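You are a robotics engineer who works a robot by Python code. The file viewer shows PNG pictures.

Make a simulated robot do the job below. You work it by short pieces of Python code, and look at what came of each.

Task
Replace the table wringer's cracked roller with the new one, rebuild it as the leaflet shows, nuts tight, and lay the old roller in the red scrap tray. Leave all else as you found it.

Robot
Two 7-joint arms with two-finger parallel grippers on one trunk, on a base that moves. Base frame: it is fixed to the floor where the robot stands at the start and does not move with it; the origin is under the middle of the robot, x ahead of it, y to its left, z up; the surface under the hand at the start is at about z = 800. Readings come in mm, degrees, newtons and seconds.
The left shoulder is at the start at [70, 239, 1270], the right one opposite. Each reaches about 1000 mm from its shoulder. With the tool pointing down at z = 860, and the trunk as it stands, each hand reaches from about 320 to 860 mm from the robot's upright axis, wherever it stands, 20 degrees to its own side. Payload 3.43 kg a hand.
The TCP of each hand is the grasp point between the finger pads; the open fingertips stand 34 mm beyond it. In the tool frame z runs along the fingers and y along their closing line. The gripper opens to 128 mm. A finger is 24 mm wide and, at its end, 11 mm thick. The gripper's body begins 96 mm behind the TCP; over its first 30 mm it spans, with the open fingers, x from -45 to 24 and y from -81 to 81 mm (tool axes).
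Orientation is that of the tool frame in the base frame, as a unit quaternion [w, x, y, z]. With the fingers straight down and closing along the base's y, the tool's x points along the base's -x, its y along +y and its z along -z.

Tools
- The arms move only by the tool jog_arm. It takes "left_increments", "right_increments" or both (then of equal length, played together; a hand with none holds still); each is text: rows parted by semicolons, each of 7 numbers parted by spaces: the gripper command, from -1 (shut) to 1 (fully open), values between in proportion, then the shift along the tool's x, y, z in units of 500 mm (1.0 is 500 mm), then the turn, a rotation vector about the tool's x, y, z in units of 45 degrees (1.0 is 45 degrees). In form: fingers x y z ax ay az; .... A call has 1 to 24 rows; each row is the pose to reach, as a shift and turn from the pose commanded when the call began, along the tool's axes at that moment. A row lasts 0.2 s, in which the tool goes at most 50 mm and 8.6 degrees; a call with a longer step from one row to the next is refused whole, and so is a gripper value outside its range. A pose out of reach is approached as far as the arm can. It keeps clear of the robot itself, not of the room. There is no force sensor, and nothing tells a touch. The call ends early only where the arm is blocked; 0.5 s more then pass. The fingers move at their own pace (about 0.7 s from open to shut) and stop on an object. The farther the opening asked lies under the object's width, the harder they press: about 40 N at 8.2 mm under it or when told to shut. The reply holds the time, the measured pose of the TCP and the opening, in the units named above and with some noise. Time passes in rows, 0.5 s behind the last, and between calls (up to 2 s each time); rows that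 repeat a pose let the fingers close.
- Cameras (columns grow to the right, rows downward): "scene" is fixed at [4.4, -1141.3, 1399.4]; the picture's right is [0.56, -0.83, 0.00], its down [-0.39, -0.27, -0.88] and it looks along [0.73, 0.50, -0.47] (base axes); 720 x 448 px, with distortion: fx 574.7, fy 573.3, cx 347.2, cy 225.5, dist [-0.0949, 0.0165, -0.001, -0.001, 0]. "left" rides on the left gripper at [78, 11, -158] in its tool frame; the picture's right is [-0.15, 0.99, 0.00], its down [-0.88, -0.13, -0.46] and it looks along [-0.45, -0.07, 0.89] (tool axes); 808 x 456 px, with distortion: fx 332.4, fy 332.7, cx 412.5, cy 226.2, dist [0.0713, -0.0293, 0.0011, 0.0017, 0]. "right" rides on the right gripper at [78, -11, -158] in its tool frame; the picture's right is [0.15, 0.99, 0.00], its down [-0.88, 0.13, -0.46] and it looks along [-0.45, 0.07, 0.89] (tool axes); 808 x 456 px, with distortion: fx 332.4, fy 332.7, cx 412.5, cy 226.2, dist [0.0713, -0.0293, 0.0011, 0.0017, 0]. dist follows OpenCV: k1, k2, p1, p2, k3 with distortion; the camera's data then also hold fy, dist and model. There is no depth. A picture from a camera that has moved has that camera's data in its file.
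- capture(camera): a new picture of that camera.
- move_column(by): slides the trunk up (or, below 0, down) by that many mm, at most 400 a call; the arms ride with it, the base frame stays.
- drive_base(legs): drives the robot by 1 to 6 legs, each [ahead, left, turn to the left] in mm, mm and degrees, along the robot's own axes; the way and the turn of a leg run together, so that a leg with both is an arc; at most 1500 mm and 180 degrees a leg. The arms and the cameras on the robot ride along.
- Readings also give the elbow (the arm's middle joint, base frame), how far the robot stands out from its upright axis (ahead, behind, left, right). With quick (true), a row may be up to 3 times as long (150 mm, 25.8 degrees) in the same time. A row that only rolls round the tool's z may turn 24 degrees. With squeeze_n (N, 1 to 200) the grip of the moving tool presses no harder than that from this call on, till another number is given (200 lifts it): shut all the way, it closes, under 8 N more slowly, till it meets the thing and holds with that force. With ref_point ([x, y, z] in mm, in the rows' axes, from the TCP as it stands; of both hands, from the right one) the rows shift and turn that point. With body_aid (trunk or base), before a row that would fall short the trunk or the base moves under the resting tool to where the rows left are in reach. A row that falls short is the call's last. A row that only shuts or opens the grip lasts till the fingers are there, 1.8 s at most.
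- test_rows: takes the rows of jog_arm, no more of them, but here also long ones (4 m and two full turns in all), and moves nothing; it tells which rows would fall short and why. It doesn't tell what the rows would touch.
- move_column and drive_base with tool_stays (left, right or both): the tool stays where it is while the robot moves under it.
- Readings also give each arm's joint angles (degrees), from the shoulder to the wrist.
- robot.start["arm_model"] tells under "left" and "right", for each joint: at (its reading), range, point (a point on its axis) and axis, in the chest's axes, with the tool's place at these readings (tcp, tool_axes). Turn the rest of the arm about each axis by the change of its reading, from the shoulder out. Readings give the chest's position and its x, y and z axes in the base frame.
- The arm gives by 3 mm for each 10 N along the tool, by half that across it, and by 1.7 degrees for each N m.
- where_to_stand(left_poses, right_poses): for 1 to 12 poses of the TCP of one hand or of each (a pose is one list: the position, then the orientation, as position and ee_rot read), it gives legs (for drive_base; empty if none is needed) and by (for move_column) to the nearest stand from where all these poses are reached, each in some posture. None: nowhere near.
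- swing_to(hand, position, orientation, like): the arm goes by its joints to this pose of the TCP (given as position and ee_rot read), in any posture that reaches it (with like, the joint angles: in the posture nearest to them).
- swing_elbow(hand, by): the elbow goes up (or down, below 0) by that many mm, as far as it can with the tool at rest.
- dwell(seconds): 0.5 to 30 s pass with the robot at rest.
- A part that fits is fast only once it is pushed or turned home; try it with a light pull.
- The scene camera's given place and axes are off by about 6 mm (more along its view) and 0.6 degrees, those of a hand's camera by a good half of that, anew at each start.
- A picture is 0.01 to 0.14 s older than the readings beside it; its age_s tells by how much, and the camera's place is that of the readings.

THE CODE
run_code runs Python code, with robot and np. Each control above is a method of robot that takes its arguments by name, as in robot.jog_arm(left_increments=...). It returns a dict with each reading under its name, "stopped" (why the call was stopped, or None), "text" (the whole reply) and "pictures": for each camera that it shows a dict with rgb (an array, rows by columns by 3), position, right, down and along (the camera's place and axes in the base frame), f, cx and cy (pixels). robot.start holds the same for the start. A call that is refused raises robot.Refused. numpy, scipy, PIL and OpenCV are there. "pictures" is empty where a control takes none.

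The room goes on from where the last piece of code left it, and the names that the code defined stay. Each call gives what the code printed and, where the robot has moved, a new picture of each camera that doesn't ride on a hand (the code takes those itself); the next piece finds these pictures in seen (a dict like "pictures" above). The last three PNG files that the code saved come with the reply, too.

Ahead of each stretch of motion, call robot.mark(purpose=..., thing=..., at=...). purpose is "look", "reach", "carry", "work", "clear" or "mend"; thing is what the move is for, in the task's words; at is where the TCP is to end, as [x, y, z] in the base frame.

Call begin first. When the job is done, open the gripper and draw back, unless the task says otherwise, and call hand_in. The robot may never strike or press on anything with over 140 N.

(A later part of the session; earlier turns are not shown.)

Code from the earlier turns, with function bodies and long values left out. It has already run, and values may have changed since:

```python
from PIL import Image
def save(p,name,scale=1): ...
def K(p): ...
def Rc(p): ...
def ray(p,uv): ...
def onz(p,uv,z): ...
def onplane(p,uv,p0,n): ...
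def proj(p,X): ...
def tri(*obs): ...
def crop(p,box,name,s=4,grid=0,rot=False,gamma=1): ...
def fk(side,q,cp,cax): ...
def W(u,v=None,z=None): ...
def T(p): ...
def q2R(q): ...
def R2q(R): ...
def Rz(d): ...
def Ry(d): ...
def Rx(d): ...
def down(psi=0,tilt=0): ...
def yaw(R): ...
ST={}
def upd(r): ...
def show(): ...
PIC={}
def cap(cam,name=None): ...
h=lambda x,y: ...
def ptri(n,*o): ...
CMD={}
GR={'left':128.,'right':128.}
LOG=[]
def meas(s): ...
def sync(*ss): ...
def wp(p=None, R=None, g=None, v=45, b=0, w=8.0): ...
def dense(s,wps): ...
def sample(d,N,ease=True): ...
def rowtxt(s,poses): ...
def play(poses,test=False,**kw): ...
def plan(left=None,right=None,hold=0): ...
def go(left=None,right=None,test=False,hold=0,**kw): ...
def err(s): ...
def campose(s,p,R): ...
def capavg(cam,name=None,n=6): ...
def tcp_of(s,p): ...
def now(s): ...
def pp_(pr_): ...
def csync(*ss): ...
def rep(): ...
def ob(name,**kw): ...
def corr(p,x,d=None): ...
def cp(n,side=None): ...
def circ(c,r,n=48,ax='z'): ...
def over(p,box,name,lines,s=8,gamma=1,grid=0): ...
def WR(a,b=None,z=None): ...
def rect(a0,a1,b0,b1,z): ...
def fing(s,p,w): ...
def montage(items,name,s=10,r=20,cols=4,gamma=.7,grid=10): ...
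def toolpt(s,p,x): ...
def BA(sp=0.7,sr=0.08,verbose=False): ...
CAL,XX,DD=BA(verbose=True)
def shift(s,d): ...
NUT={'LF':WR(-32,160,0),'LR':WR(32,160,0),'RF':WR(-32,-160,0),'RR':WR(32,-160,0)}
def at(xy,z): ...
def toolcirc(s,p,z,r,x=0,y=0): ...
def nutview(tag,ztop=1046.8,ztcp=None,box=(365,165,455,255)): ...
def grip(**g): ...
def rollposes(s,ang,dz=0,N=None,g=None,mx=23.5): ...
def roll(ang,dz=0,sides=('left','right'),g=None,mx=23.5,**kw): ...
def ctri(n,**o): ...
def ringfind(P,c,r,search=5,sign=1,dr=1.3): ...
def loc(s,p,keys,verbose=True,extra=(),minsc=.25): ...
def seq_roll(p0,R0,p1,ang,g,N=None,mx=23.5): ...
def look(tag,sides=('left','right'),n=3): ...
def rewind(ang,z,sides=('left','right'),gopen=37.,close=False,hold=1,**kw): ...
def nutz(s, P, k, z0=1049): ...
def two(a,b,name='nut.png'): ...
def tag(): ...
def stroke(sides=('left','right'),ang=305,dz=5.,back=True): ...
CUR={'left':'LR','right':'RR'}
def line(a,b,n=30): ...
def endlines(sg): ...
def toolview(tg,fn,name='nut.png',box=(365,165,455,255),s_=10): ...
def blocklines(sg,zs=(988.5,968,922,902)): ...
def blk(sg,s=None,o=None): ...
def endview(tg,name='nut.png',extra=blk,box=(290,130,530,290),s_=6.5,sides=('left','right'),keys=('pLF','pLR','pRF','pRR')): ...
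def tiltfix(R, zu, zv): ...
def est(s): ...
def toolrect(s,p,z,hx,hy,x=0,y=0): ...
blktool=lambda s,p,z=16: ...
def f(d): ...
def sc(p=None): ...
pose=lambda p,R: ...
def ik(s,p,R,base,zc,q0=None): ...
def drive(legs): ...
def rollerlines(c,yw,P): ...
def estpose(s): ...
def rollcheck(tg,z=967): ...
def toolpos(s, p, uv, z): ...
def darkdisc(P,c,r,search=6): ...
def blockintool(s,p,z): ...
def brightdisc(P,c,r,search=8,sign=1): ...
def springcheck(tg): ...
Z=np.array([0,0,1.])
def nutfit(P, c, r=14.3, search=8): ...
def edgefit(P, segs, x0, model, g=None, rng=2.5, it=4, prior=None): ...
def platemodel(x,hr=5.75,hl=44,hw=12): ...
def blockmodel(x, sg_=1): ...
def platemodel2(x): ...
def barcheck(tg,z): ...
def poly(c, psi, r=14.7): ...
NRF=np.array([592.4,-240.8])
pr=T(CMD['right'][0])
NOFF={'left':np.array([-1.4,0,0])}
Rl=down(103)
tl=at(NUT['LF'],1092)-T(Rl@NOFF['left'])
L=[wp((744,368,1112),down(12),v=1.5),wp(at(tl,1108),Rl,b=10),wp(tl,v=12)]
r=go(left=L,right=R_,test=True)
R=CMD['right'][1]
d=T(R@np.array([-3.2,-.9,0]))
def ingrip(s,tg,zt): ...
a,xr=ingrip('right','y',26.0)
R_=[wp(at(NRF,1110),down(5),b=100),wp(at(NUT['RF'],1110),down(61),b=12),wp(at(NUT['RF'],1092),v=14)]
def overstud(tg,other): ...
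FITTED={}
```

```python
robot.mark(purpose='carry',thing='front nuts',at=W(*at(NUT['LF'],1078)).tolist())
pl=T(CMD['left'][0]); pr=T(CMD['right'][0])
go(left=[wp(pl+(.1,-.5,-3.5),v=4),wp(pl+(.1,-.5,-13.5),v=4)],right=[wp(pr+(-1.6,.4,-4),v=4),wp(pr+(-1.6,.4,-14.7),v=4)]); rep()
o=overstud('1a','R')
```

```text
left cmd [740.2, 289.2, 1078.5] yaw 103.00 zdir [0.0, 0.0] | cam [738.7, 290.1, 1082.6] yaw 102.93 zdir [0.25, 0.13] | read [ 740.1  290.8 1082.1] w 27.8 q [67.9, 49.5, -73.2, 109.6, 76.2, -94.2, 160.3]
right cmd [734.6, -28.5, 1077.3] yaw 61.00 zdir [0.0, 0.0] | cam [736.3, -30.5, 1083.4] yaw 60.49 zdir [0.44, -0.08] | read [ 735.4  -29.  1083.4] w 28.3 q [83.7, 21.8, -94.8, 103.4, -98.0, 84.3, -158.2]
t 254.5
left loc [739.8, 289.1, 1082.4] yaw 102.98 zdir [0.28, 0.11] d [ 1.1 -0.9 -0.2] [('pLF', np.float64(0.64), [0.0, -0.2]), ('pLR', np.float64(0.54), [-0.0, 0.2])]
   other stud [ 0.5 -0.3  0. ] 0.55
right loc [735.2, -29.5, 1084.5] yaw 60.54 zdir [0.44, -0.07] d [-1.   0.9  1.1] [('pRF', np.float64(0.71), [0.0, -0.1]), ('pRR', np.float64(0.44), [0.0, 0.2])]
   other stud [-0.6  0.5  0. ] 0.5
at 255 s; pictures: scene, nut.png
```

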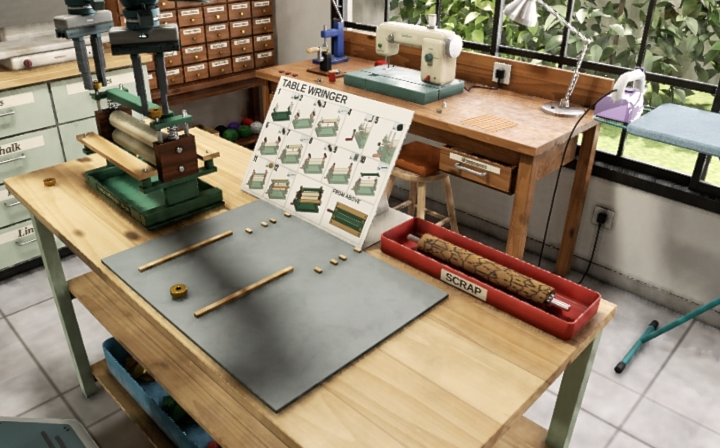

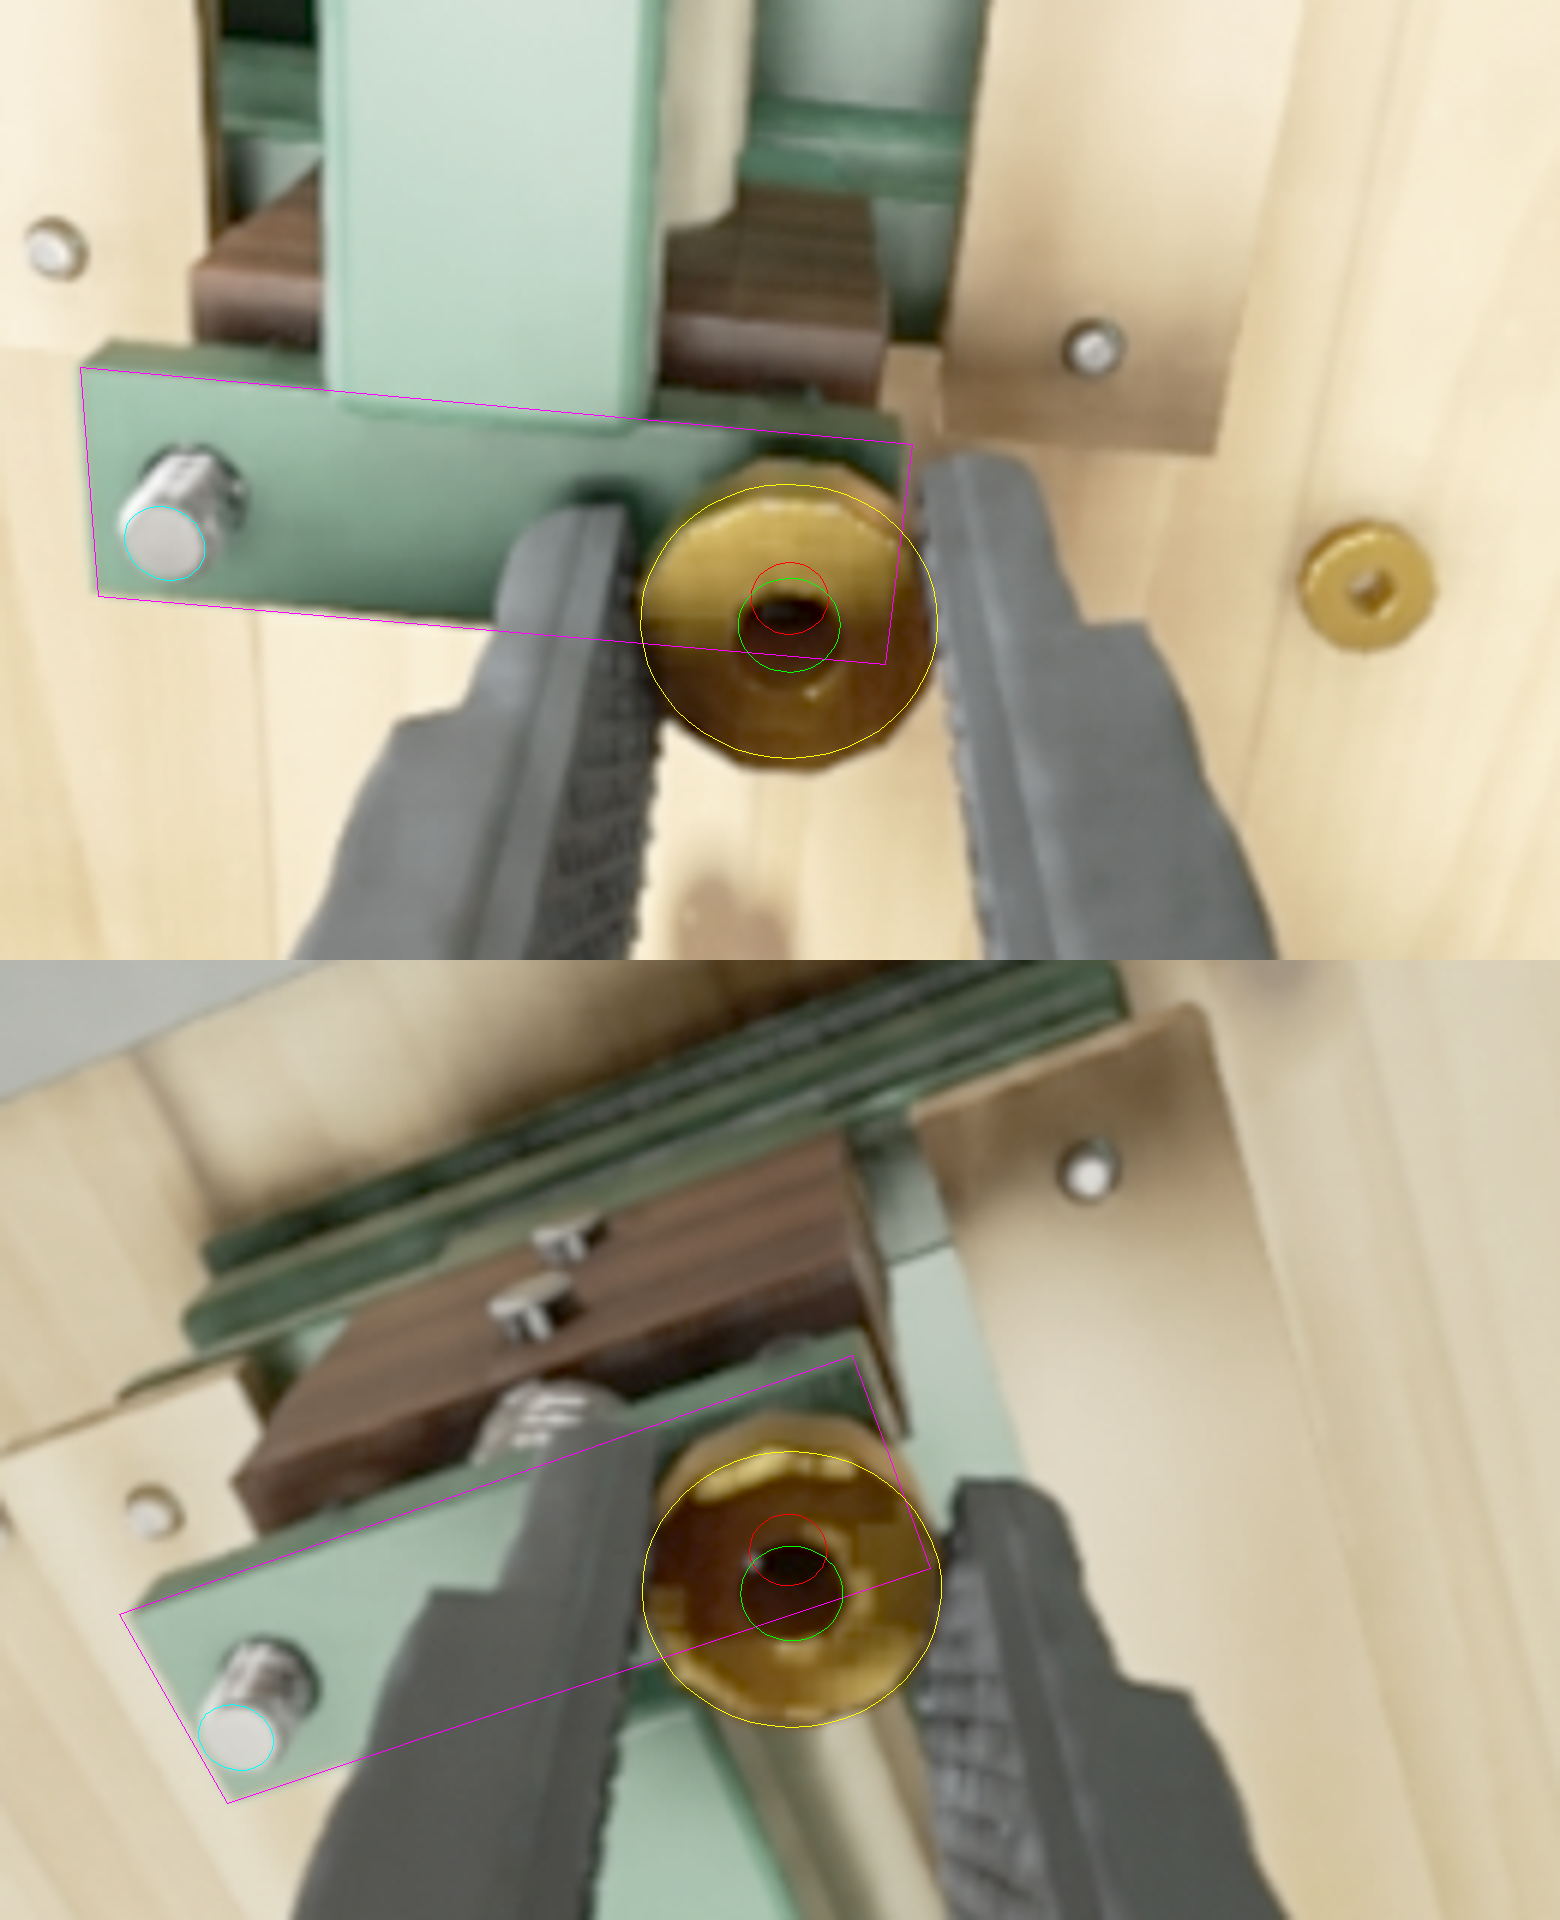

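```python
def rollposes2(s,ang,dz,N,off=(0,0),dxy=(0,0),mx=23.5):
    p,R=CMD[s]; w=np.ones(N)
    if N>1 and abs(ang)/(N-.5)<=mx: w[0]=.5
    f=np.cumsum(w)/w.sum(); o=np.array([off[0],off[1],0.]); out=[]
    for x in f:
        R2=R@Rz(-ang*x); out.append((p+R@o-R2@o-R[:,2]*dz*x+W(dxy[0],dxy[1],0)*min(1,3*x),R2,GR[s]))
    return out
P={'left':rollposes2('left',-305,0,15,(-1.3,0)),'right':rollposes2('right',-305,0,15)}
try: r=play(P,test=True)
except Exception as e: print(e)
print(LOG[-1][:1500])
```

```text
15 rows: left hand would fall short: row 10, 11, 12, 13, 14, 15 (row 10: joint 6, 7 at its end (1 is at the shoulder); short by 1.0 mm and 139.0 degrees; another posture of the arm reaches the last pose; with body_aid the robot looks for a place from which the rows are in reach)
right hand would fall short: row 10, 11, 12, 13, 14, 15 (row 10: joint 7 at its end (1 is at the shoulder); short by 0.0 mm and 146.0 degrees; another posture of the arm reaches the last pose; with body_aid the robot looks for a place from which the rows are in reach)
clock: 254.5
left_position: [781.2, 148.3, 1082.1]
left_ee_rot: [0.0, 0.721, -0.693, 0.001]
left_grip_width: 27.8
left_joint angles: [67.9, 49.5, -73.2, 109.6, 76.2, -94.2, 160.3]
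left_elbow: [623.4, 445.4, 1300.8]
right_position: [717.2, -165.0, 1083.4]
right_ee_rot: [0.005, -0.422, 0.907, -0.002]
right_grip_width: 28.3
right_joint angles: [83.7, 21.8, -94.8, 103.4, -98.0, 84.3, -158.2]
right_elbow: [572.6, -471.1, 1355.6]
left joints allow a turn about the tool's z of: [330.0, -10.0]
right joints allow a turn about the tool's z of: [340.0, -10.0]
trunk travel left (down, up): [-886.0, 54.0]
robot x, y, heading: [170.8, -19.7, -10.8]
stands out: [634.0, 299.0, 625.0, 432.0]
chest position: [179.0, -23.1, 1405.6]
chest axes: [[0.9828, -0.1844, -0.0026], [0.1844, 0.9828, -0.0005], [0.0026, 0.0, 1.0]]
at 255 s; pictures: scene
```

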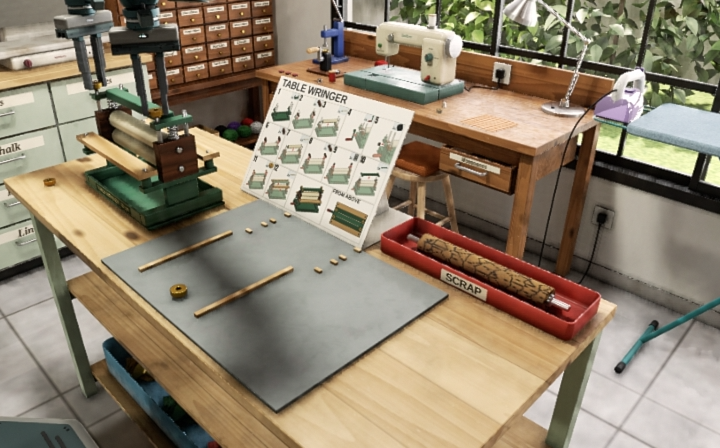

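```python
robot.mark(purpose='work',thing='front nuts',at=W(*at(NUT['LF'],1078)).tolist())
P={'left':rollposes2('left',-305,0.5,15,(-1.3,0)),'right':rollposes2('right',-305,0.5,15)}
try: play(P)
except robot.Refused as e:
    print('refused',e)
rep()
KEYS={'left':['pLF','pLR'],'right':['pRF','pRR']}
o=overstud('1b','R')
```

```text
left cmd [741.1, 290.0, 1079.0] yaw 158.00 zdir [0.0, 0.0] | cam [740.0, 290.1, 1077.7] yaw 157.92 zdir [-0.12, 0.17] | read [ 741.7  291.  1075.6] w 27.0 q [79.9, 50.5, -90.4, 109.6, 80.9, -84.5, -142.7]
right cmd [734.6, -28.5, 1077.8] yaw 116.00 zdir [0.0, 0.0] | cam [736.5, -27.2, 1076.1] yaw 115.87 zdir [0.15, 0.25] | read [ 735.2  -27.  1076.1] w 26.9 q [68.3, 20.8, -75.2, 103.5, -108.7, 100.3, 142.5]
t 258.1
left loc [740.8, 290.6, 1077.8] yaw 157.92 zdir [-0.11, 0.18] d [0.7 0.5 0.2] [('pLR', np.float64(0.71), [-0.0, -0.0])]
   other stud [-0.4 -0.1  0. ] 0.73
right loc [735.4, -27.6, 1076.7] yaw 115.84 zdir [0.12, 0.25] d [-1.  -0.4  0.6] [('pRF', np.float64(0.59), [-0.0, 0.1]), ('pRR', np.float64(0.61), [0.1, -0.1])]
   other stud [-0.4  0.4  0. ] 0.68
at 258 s; pictures: scene, nut.png
```

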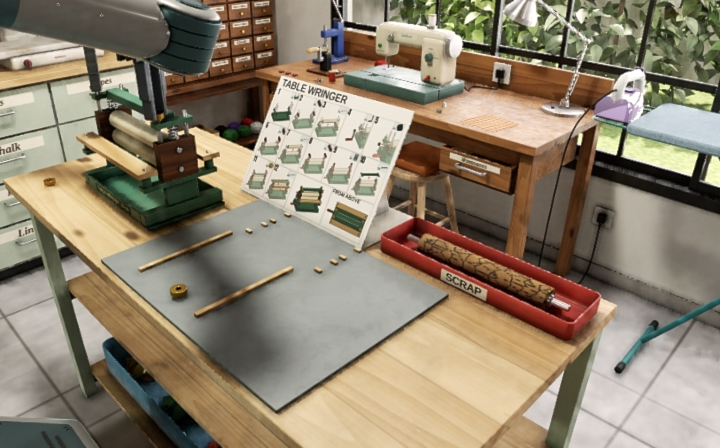

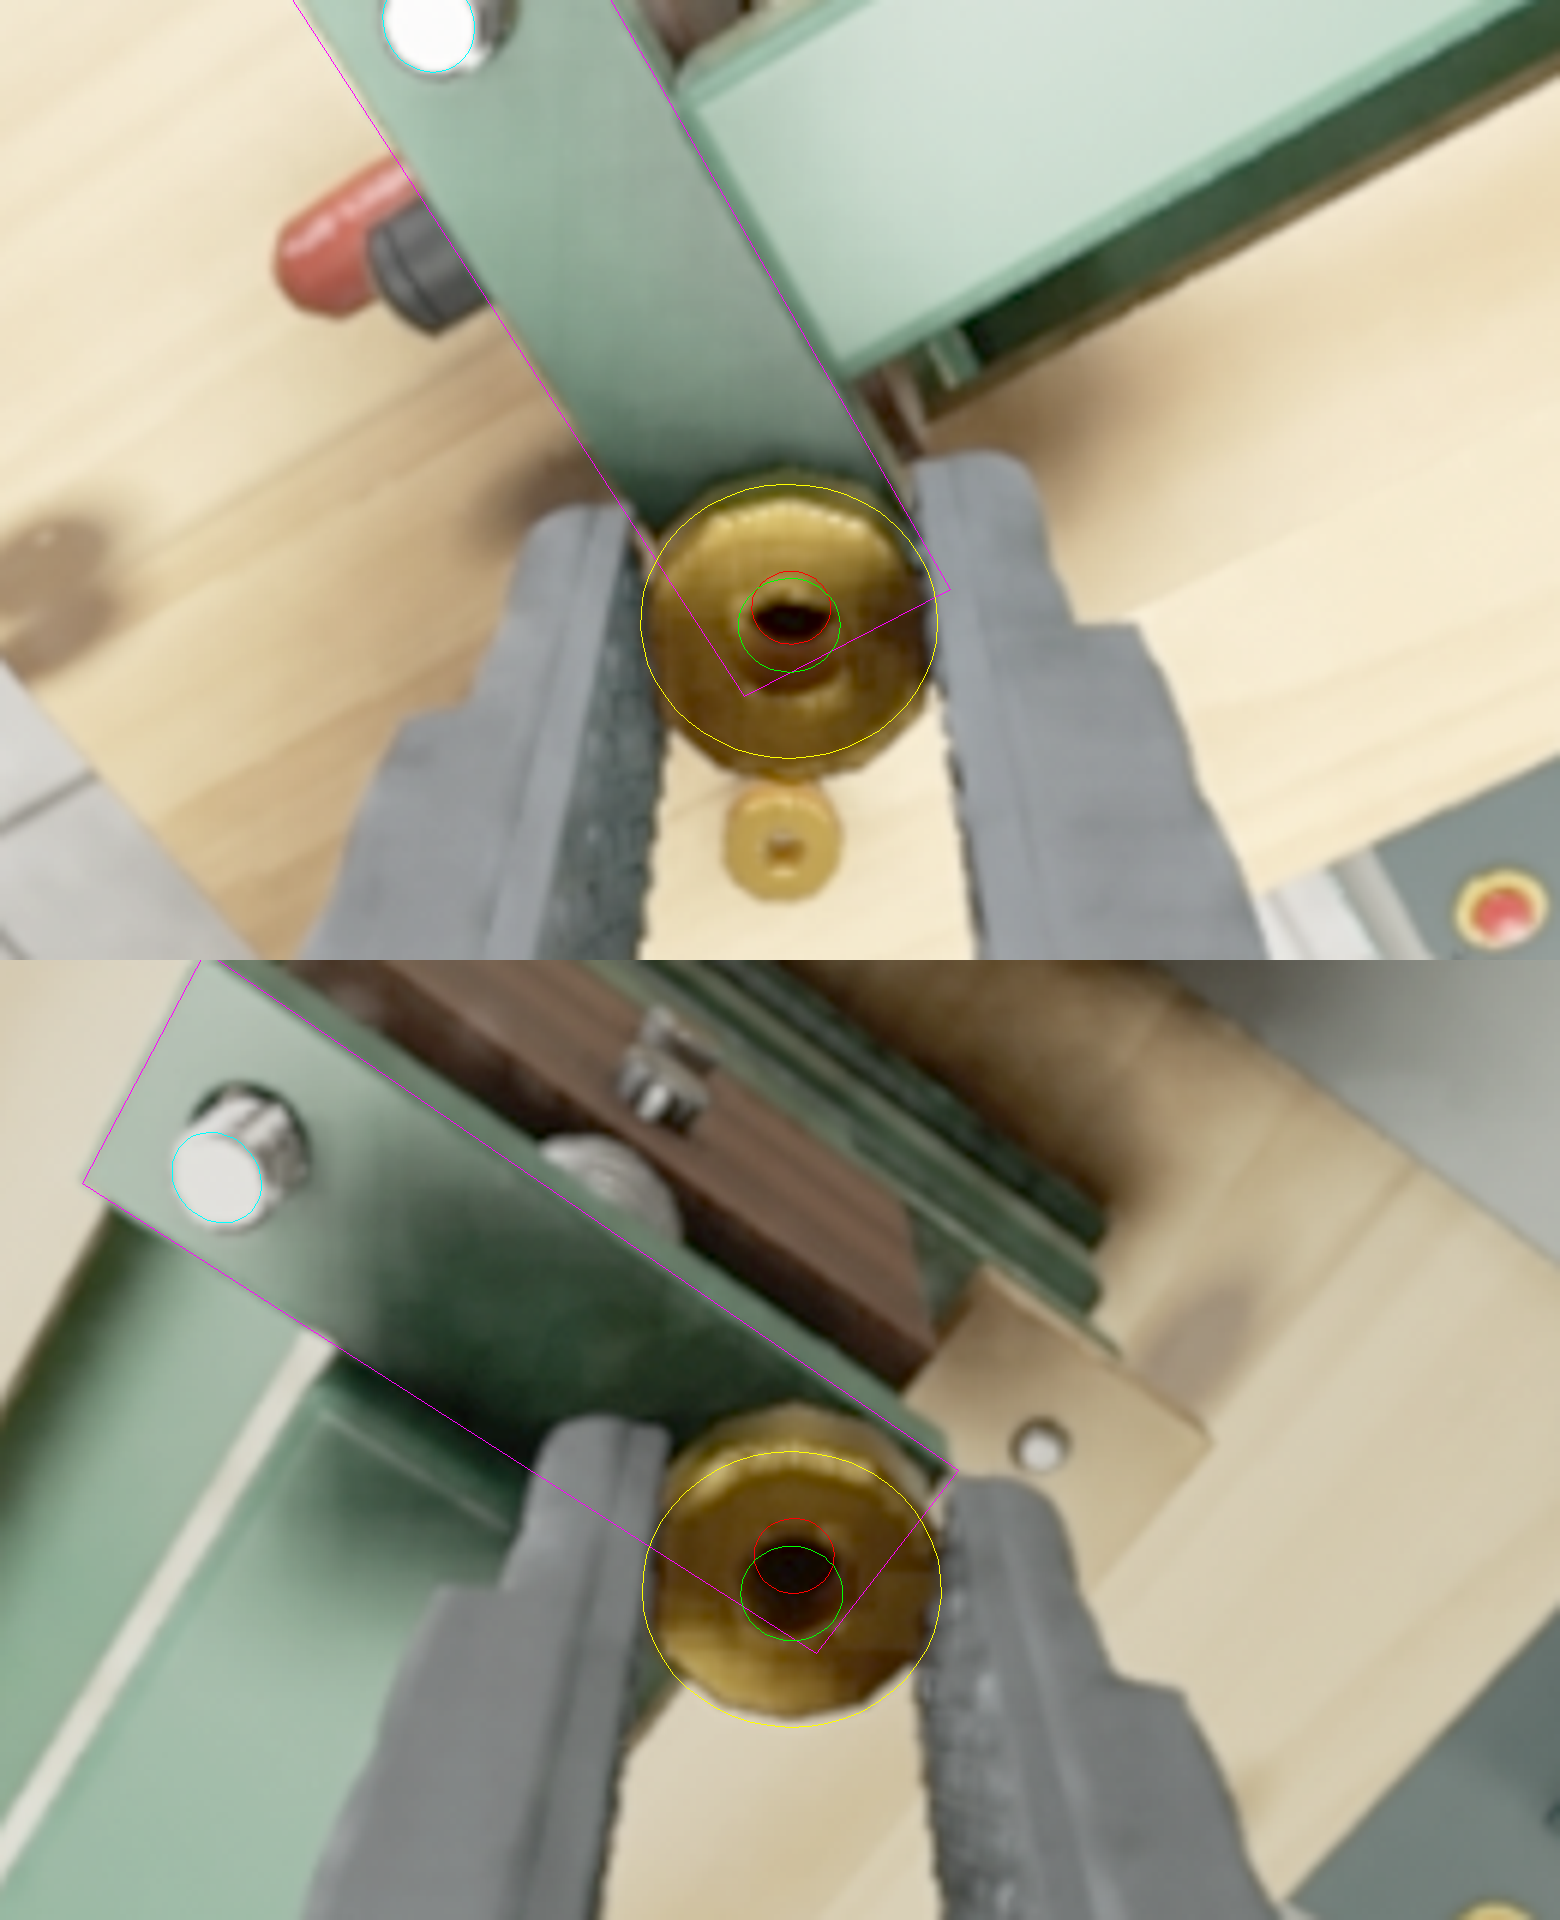

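```python
import re
def parse(t):
    d={}
    for l in t.splitlines():
        m=re.match(r'([\w ,]+): (\[?[-\d].*)',l)
        if m:
            try: d[m.group(1)]=eval(m.group(2))
            except: pass
    return d
for i,t in enumerate(LOG):
    d=parse(t)
    if 'left_position' in d and 'right_position' in d and (d['left_position'][2]<1105 and d['left_position'][2]>1060) and d['clock']<150:
        print(i,d['clock'],T(np.array(d['left_position'])),d['left_grip_width'],d['left_joint angles'][6],'|',T(np.array(d['right_position'])),d['right_grip_width'],d['right_joint angles'][6])
```

```text
2 17.9 [ 742.   289.3 1104.4] 51.2 -154.2 | [ 746.8  -30.7 1133.9] 61.9 79.7
3 20.4 [ 742.   289.2 1104.4] 51.2 -154.2 | [ 735.3  -29.5 1104.5] 50.2 149.9
4 22.0 [ 741.8  291.5 1072.8] 40.2 -163.1 | [ 736.8  -28.8 1074.4] 40.4 160.6
5 23.1 [ 741.2  291.2 1071.8] 28.8 -162.8 | [ 736.6  -29.4 1074.5] 28.4 160.7
6 24.7 [ 735.   282.8 1076.5] 26.6 -64.1 | [ 736.9  -28.8 1074.9] 28.3 62.8
7 25.7 [ 742.1  292.9 1076.1] 37.6 -63.5 | [ 737.1  -28.1 1076.5] 28.3 62.5
8 26.2 [ 741.8  292.7 1075.9] 27.2 -63.5 | [ 737.1  -28.1 1076.5] 28.3 62.6
9 29.0 [ 741.   290.2 1077.3] 27.2 162.4 | [ 736.4  -28.4 1076.3] 28.4 -163.8
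10 33.6 [ 742.3  290.6 1074.3] 27.9 -162.9 | [ 736.2  -32.6 1072.5] 26.8 160.8
11 37.2 [ 737.4  298.2 1078.1] 26.7 162.8 | [ 733.3  -36.8 1077.2] 26.7 -163.7
12 41.3 [ 739.9  291.  1075.8] 39.6 -145.1 | [ 737.   -29.3 1075.8] 39.5 143.5
13 42.4 [ 742.3  292.5 1075.3] 27.1 -145.1 | [ 738.4  -29.1 1076.4] 27.8 143.6
14 46.7 [ 739.9  291.2 1078.1] 27.1 158.1 | [ 736.6  -30.1 1078.7] 27.0 -158.7
15 51.4 [ 741.3  290.5 1078.5] 28.1 -144.5 | [ 735.7  -28.5 1077. ] 28.5 143.7
16 54.9 [ 741.   291.8 1080.6] 28.1 157.8 | [ 736.4  -29.8 1078.7] 28.4 -158.3
17 59.3 [ 741.1  291.8 1080.1] 29.0 -144.9 | [ 736.4  -29.6 1077.1] 29.0 144.0
18 62.9 [ 740.9  290.  1083.7] 29.0 158.3 | [ 737.5  -29.7 1082.5] 29.0 -158.5
19 63.9 [ 739.3  290.4 1100. ] 29.0 158.6 | [ 736.6  -29.7 1099.5] 29.0 -158.3
23 77.4 [ 804.   290.8 1077.8] 38.8 -151.8 | [ 801.9  -29.4 1079.7] 38.6 132.5
24 78.7 [ 804.8  290.4 1073.9] 27.2 -152.2 | [ 800.2  -28.8 1075.9] 26.8 142.5
25 82.5 [ 804.5  292.  1076.4] 27.2 150.6 | [ 801.2  -28.6 1077.7] 26.8 -159.3
26 86.9 [ 806.  291. 1076.] 27.8 -152.5 | [ 801.1  -28.7 1077.2] 27.9 142.7
27 90.5 [ 804.7  289.7 1078.8] 27.5 150.6 | [ 799.1  -30.1 1078.9] 26.9 -159.2
28 95.0 [ 805.1  290.9 1078. ] 28.8 -152.6 | [ 801.8  -30.4 1077.5] 28.6 142.6
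29 98.6 [ 804.7  289.5 1078.4] 28.8 151.0 | [ 800.1  -30.4 1079.7] 28.0 -159.0
30 103.0 [ 803.3  291.1 1076.9] 28.7 -152.4 | [ 800.6  -29.2 1079.4] 29.1 142.9
31 106.6 [ 805.7  291.5 1078.3] 28.7 151.1 | [ 801.2  -29.6 1079.8] 29.1 -159.1
32 111.0 [ 805.8  291.2 1078.4] 27.9 -152.3 | [ 801.2  -29.  1079.6] 28.5 143.2
33 114.6 [ 804.9  291.4 1084.3] 26.9 151.1 | [ 800.   -29.3 1085.4] 28.5 -159.0
41 136.0 [ 774.   290.1 1067.8] 42.6 51.6 | [ 735.1 -291.   855.4] 31.8 -36.4
at 258 s; pictures: none, as the robot has not moved
```

```python
def back(tg,ang=305,gopen=38.,sides=('left','right'),hold=1):
    P={}; A=ang if isinstance(ang,dict) else {s:ang for s in sides}; N=int(np.ceil(max(abs(A[s]) for s in sides)/23.5+1))
    for s in sides:
        p,R=CMD[s]; w=np.ones(N); w[0]=w[-1]=.5; f=np.cumsum(w)/w.sum(); p1=W(np.array(tg[s],float))
        q=[(p+(p1-p)*min(1,2*x),R@Rz(-A[s]*x),gopen) for x in f]
        P[s]=[(p,R,gopen)]+q+[q[-1]]*hold
    return play(P)
def nutstate(tg,other,sides=('left','right'),z0=1050,name='nut.png'):
    ims=[];o={}
    for s in sides:
        S=s[0].upper(); p=capavg(s,s[0]+tg,4); k=CUR[s]; keys=['p'+S+'F','p'+S+'R']
        (t,R),Q=loc(s,p,keys,verbose=False,minsc=.4)
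        if not FITTED.get(S+other):
            c=at(NUT[S+other],1045.5); uv,s_=brightdisc(Q,c,4,search=4)
            if s_>.45: (t,R),Q=loc(s,p,keys,verbose=False,extra=[(c,uv)],minsc=.4)
        else: (t,R),Q=loc(s,p,keys+[S+other],verbose=False,minsc=.4)
        print(s,'cmd',T(CMD[s][0]),'loc',pp_((t,R)),'read',T(meas(s)[0]),'w',ST[s+'_grip_width'],'q7',ST[s+'_joint angles'][6],'t',ST['clock'])
        o[s]=(t,R,Q)
        ims.append(over(Q,(365,160,460,255),'/tmp/_t.jpg',[circ(at(NUT[k],z0),14.6),circ(at(NUT[k],z0),5.2),circ(at(NUT[k],1045.5),4)],9,gamma=.5))
    if len(ims)==2: two(*ims,name=name)
    else: ims[0].save(name)
    return o
TG={'left':(739.9,290.4,1080.0),'right':(735.0,-28.6,1078.4)}
back(TG); o=nutstate('1c','R',z0=1051)
PIC['s1c']=capavg('scene')
two(crop(PIC['s1'],(85,70,205,150),'/tmp/_t.jpg',8),crop(PIC['s1c'],(85,70,205,150),'/tmp/_t.jpg',8),name='ref.png')
```

```text
left cmd [ 739.9  290.4 1080. ] loc [739.0, 291.0, 1078.7] yaw 102.79 zdir [0.11, 0.06] read [ 739.6  292.6 1078.3] w 37.9 q7 160.2 t 262.0
right cmd [ 735.   -28.6 1078.4] loc [736.7, -29.7, 1079.4] yaw 60.57 zdir [-0.33, -0.01] read [ 737.6  -29.3 1077.6] w 38.0 q7 -158.6 t 262.0
at 262 s; pictures: scene, nut.png, ref.png
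```

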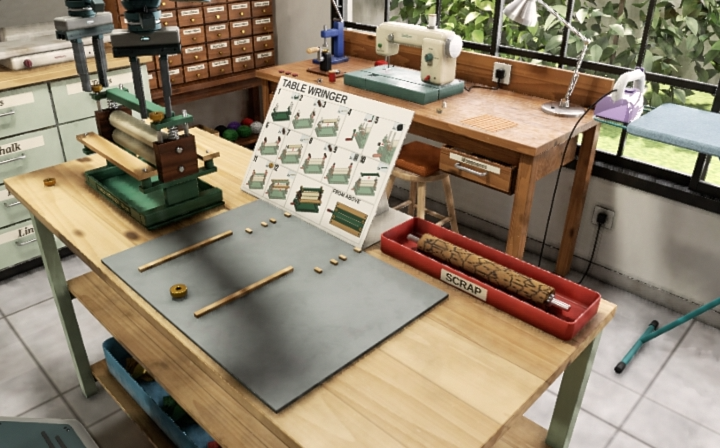

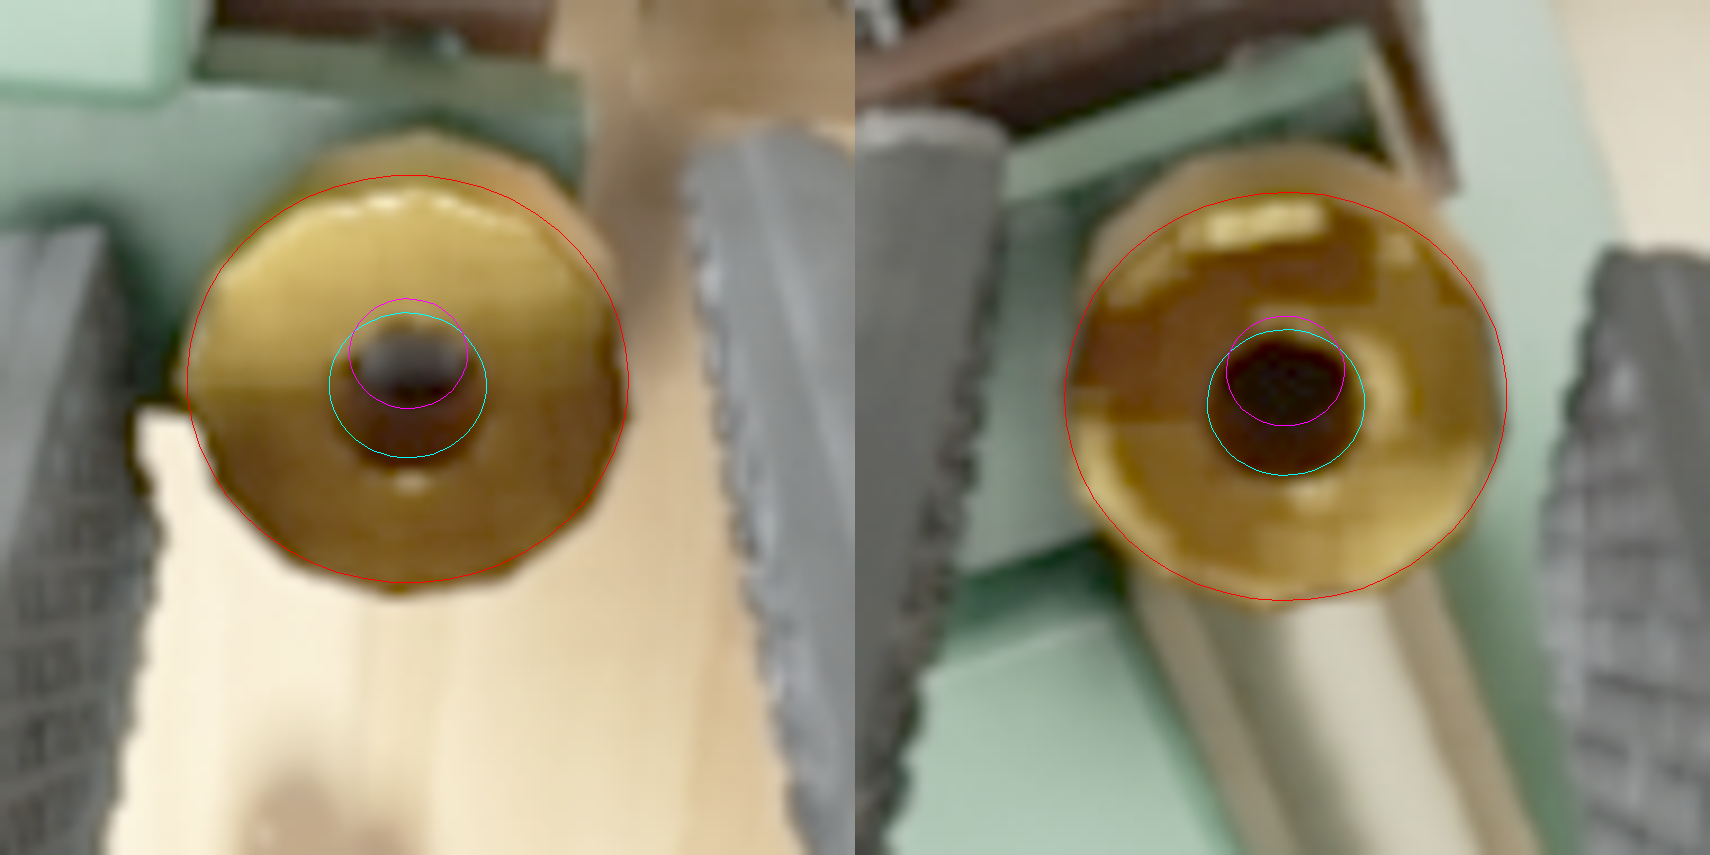

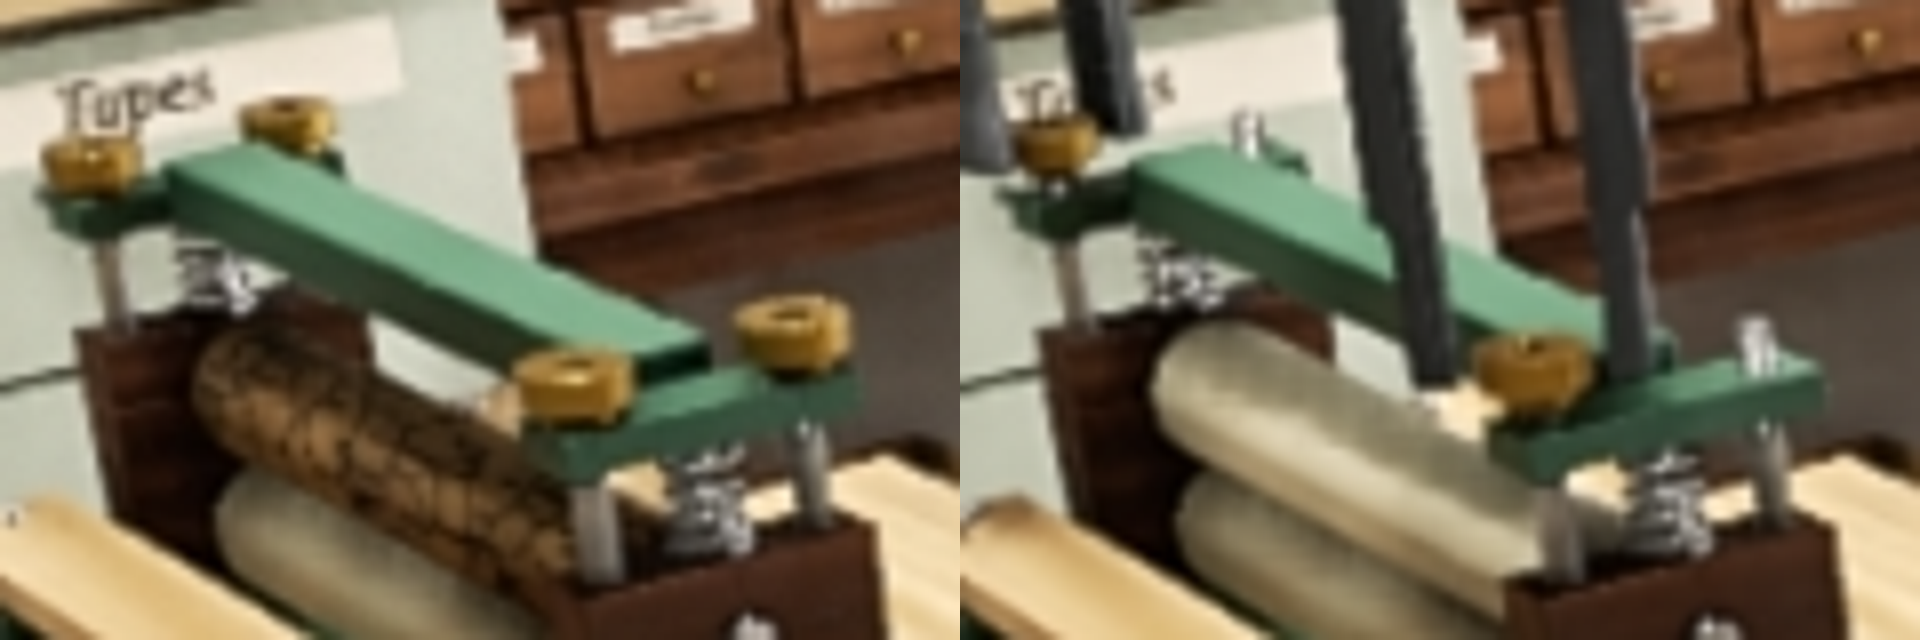

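```python
def closeat(d,sides=('left','right')):
    return play({s:[(CMD[s][0]+W(np.array(d[s],float)),CMD[s][1],GR[s]),(CMD[s][0]+W(np.array(d[s],float)),CMD[s][1],0.)] for s in sides})
def turn(dz0,dz,ang=305,sides=('left','right'),N=15,mx=23.5):
    P={}
    for s in sides:
        a=ang[s] if isinstance(ang,dict) else ang
        q=rollposes2(s,-a,dz[s],N,mx=mx); P[s]=[(p+W(0,0,dz0[s]*min(1,(i+1)/2)),R,g) for i,(p,R,g) in enumerate(q)]
    return play(P)
closeat({'left':(.7,0,1.2),'right':(-.4,.7,.3)}); o=nutstate('1d','R',z0=1052,name='ref.png')
turn({'left':-2.3,'right':-.3},{'left':-.2,'right':-.3}); o=nutstate('1e','R',z0=1051)
```

```text
left cmd [ 740.6  290.4 1081.2] loc [740.0, 290.7, 1079.2] yaw 102.73 zdir [-0.0, 0.08] read [ 740.3  290.5 1078.6] w 28.1 q7 160.0 t 262.7
right cmd [ 734.6  -27.9 1078.7] loc [736.0, -29.4, 1079.5] yaw 60.46 zdir [-0.25, -0.15] read [ 737.1  -29.  1077.7] w 28.2 q7 -158.4 t 262.7
left cmd [ 740.6  290.4 1078.7] loc [740.7, 291.2, 1077.3] yaw 157.73 zdir [-0.09, 0.14] read [ 741.2  291.1 1078.2] w 28.1 q7 -143.0 t 266.3
right cmd [ 734.6  -27.9 1078.1] loc [736.6, -29.2, 1077.8] yaw 115.56 zdir [0.01, -0.09] read [ 738.4  -28.9 1077.1] w 28.2 q7 142.9 t 266.3
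at 266 s; pictures: scene, ref.png, nut.png
```

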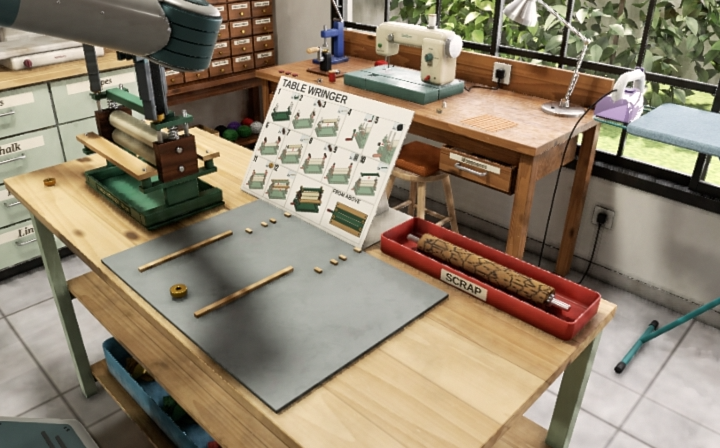

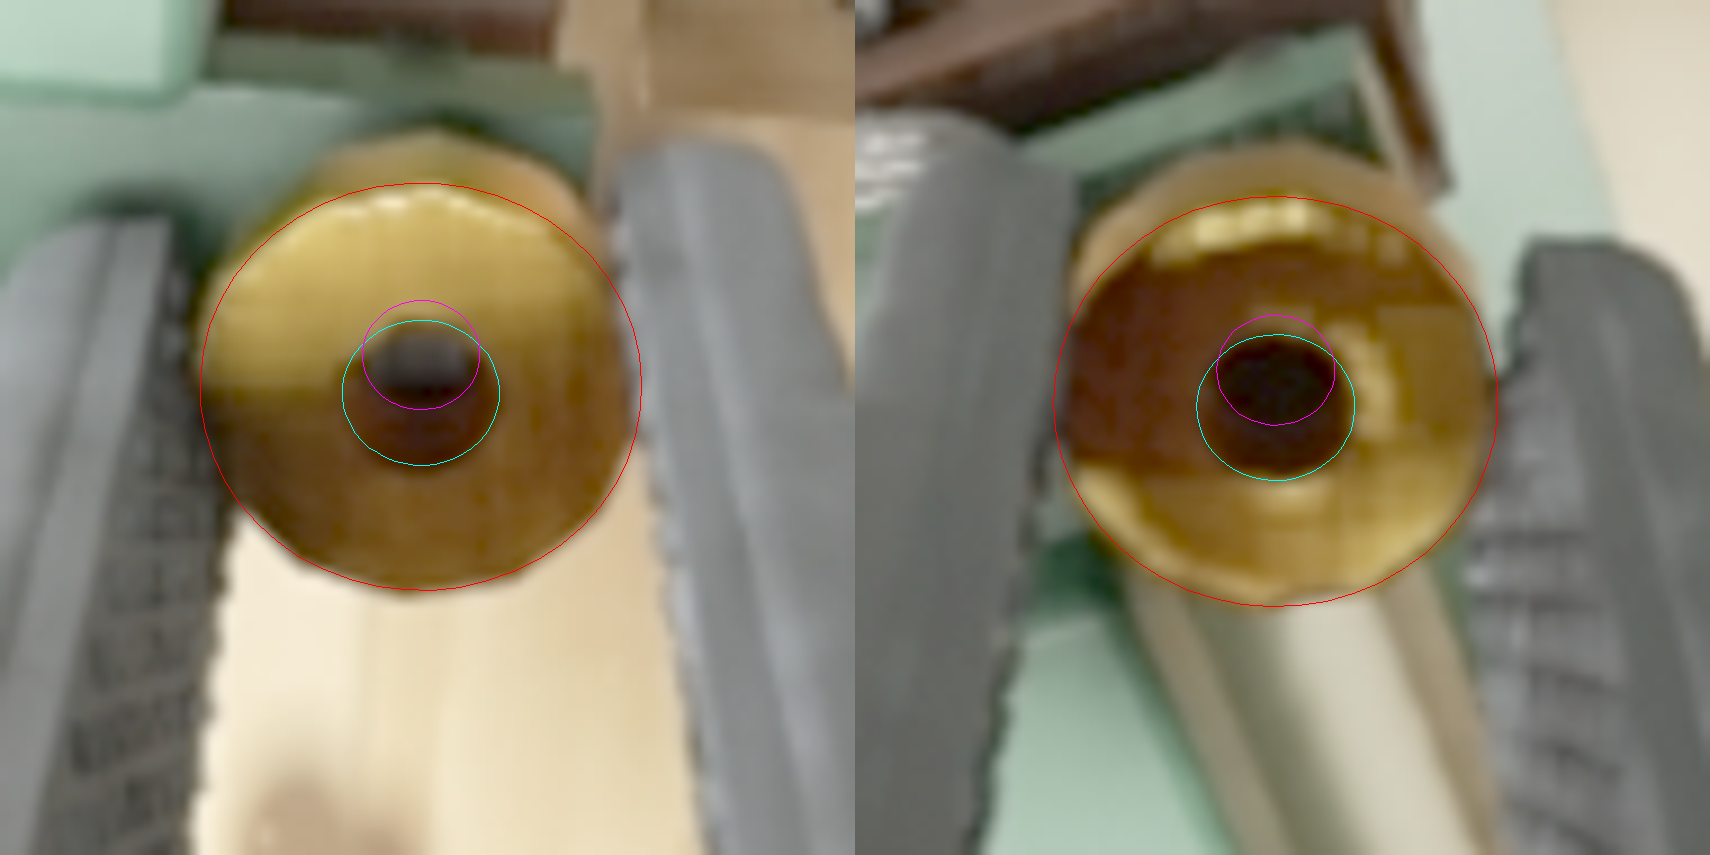

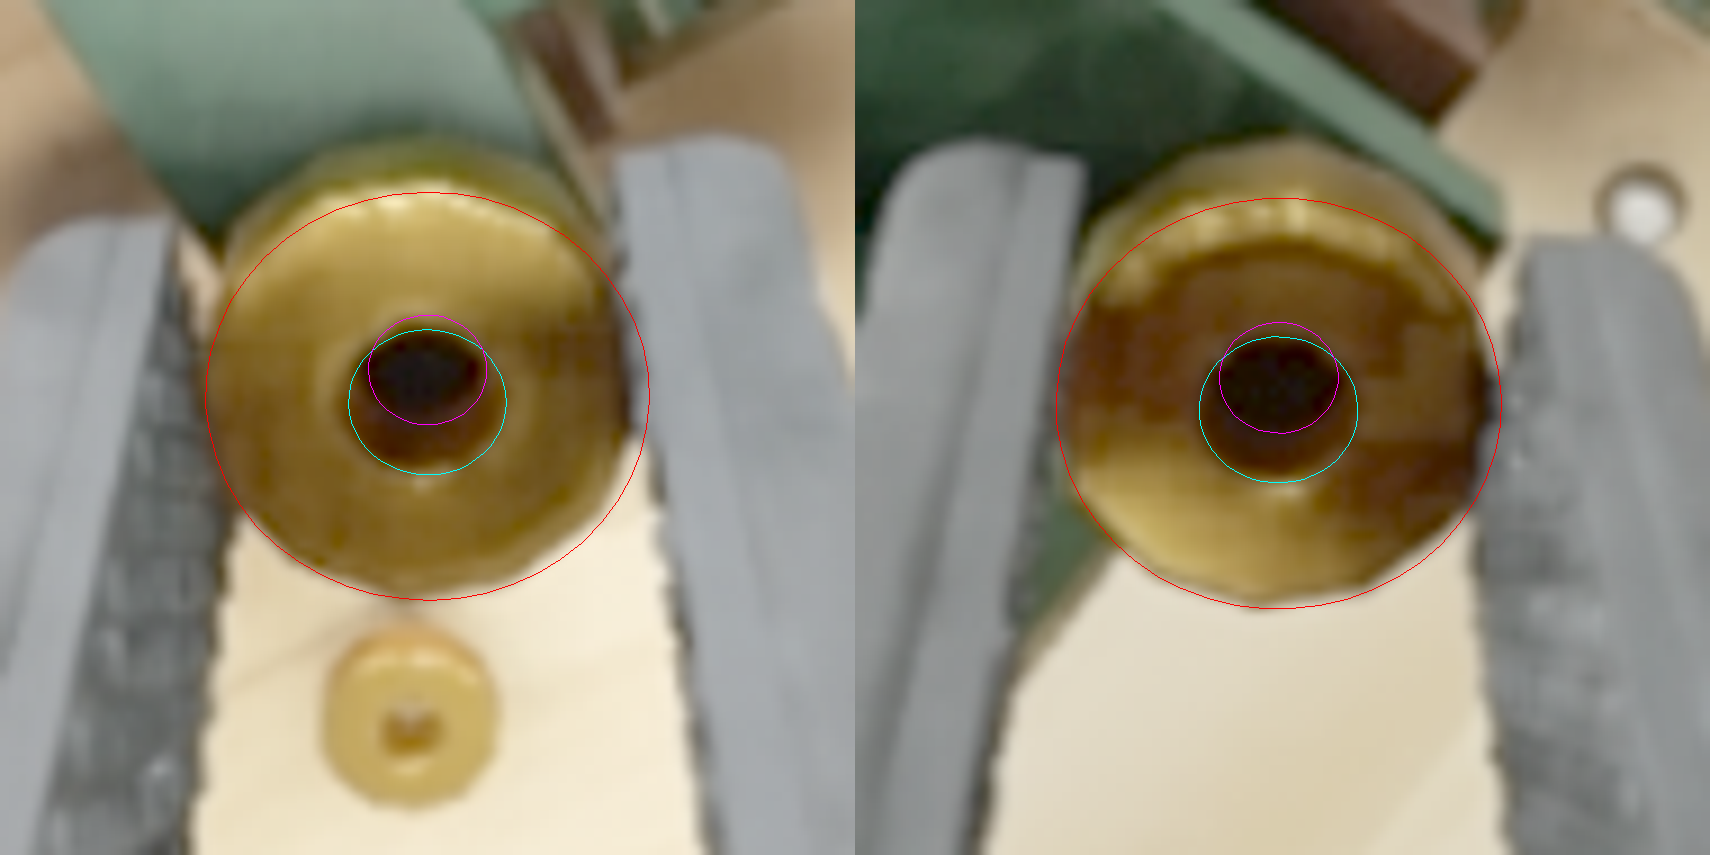

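```python
def backclose(tg,ang=305,gopen=38.,sides=('left','right'),hold=1):
    P={}; A=ang if isinstance(ang,dict) else {s:ang for s in sides}; N=int(np.ceil(max(abs(A[s]) for s in sides)/23.5+1))
    for s in sides:
        p,R=CMD[s]; w=np.ones(N); w[0]=w[-1]=.5; f=np.cumsum(w)/w.sum(); p1=W(np.array(tg[s],float))
        q=[(p+(p1-p)*min(1,2*x),R@Rz(-A[s]*x),gopen) for x in f]
        P[s]=[(p,R,gopen)]+q+[q[-1]]*hold+[(q[-1][0],q[-1][1],0.)]
    return play(P)
def stack(names,out):
    ims=[Image.open(n).copy() for n in names]; M=Image.new('RGB',(max(i.width for i in ims),sum(i.height for i in ims))); y=0
    for i in ims: M.paste(i,(0,y)); y+=i.height
    M.save(out)
def scenecmp(tg,name='ref.png'):
    PIC['s'+tg]=capavg('scene')
    two(crop(PIC['s1'],(85,70,205,150),'/tmp/_t.jpg',8),crop(PIC['s'+tg],(85,70,205,150),'/tmp/_t.jpg',8),name=name)
TG={'left':(740.6,290.4,1080.3),'right':(734.6,-27.9,1078.4)}
backclose(TG,hold=2); a=nutstate('1f','R',z0=1050.5,name='/tmp/a.jpg'); scenecmp('1f')
ok=all(np.linalg.norm(T(a[s][0])[:2]-NUT[CUR[s]][:2])<2.5 and T(a[s][0])[2]>1077.3 and 26<ST[s+'_grip_width']<30 for s in a)
if ok:
    turn({'left':-.5,'right':0},{'left':-1.0,'right':-.5}); b=nutstate('1g','R',z0=1049.3,name='/tmp/b.jpg'); stack(['/tmp/a.jpg','/tmp/b.jpg'],'nut.png')
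```

```text
left cmd [ 740.6  290.4 1080.3] loc [740.2, 290.4, 1078.2] yaw 102.73 zdir [-0.16, 0.02] read [ 741.   290.2 1077.8] w 28.8 q7 159.9 t 270.7
right cmd [ 734.6  -27.9 1078.4] loc [735.8, -29.1, 1078.7] yaw 60.78 zdir [-0.1, -0.04] read [ 736.3  -29.3 1077.8] w 28.7 q7 -158.6 t 270.7
left cmd [ 740.6  290.4 1078.8] loc [741.1, 291.0, 1077.0] yaw 157.77 zdir [-0.1, 0.19] read [ 741.6  291.8 1076.3] w 28.8 q7 -143.0 t 274.3
right cmd [ 734.6  -27.9 1077.9] loc [736.5, -28.7, 1076.6] yaw 115.61 zdir [-0.02, -0.31] read [ 738.   -28.3 1077. ] w 28.7 q7 142.9 t 274.3
at 274 s; pictures: scene, ref.png, nut.png
```

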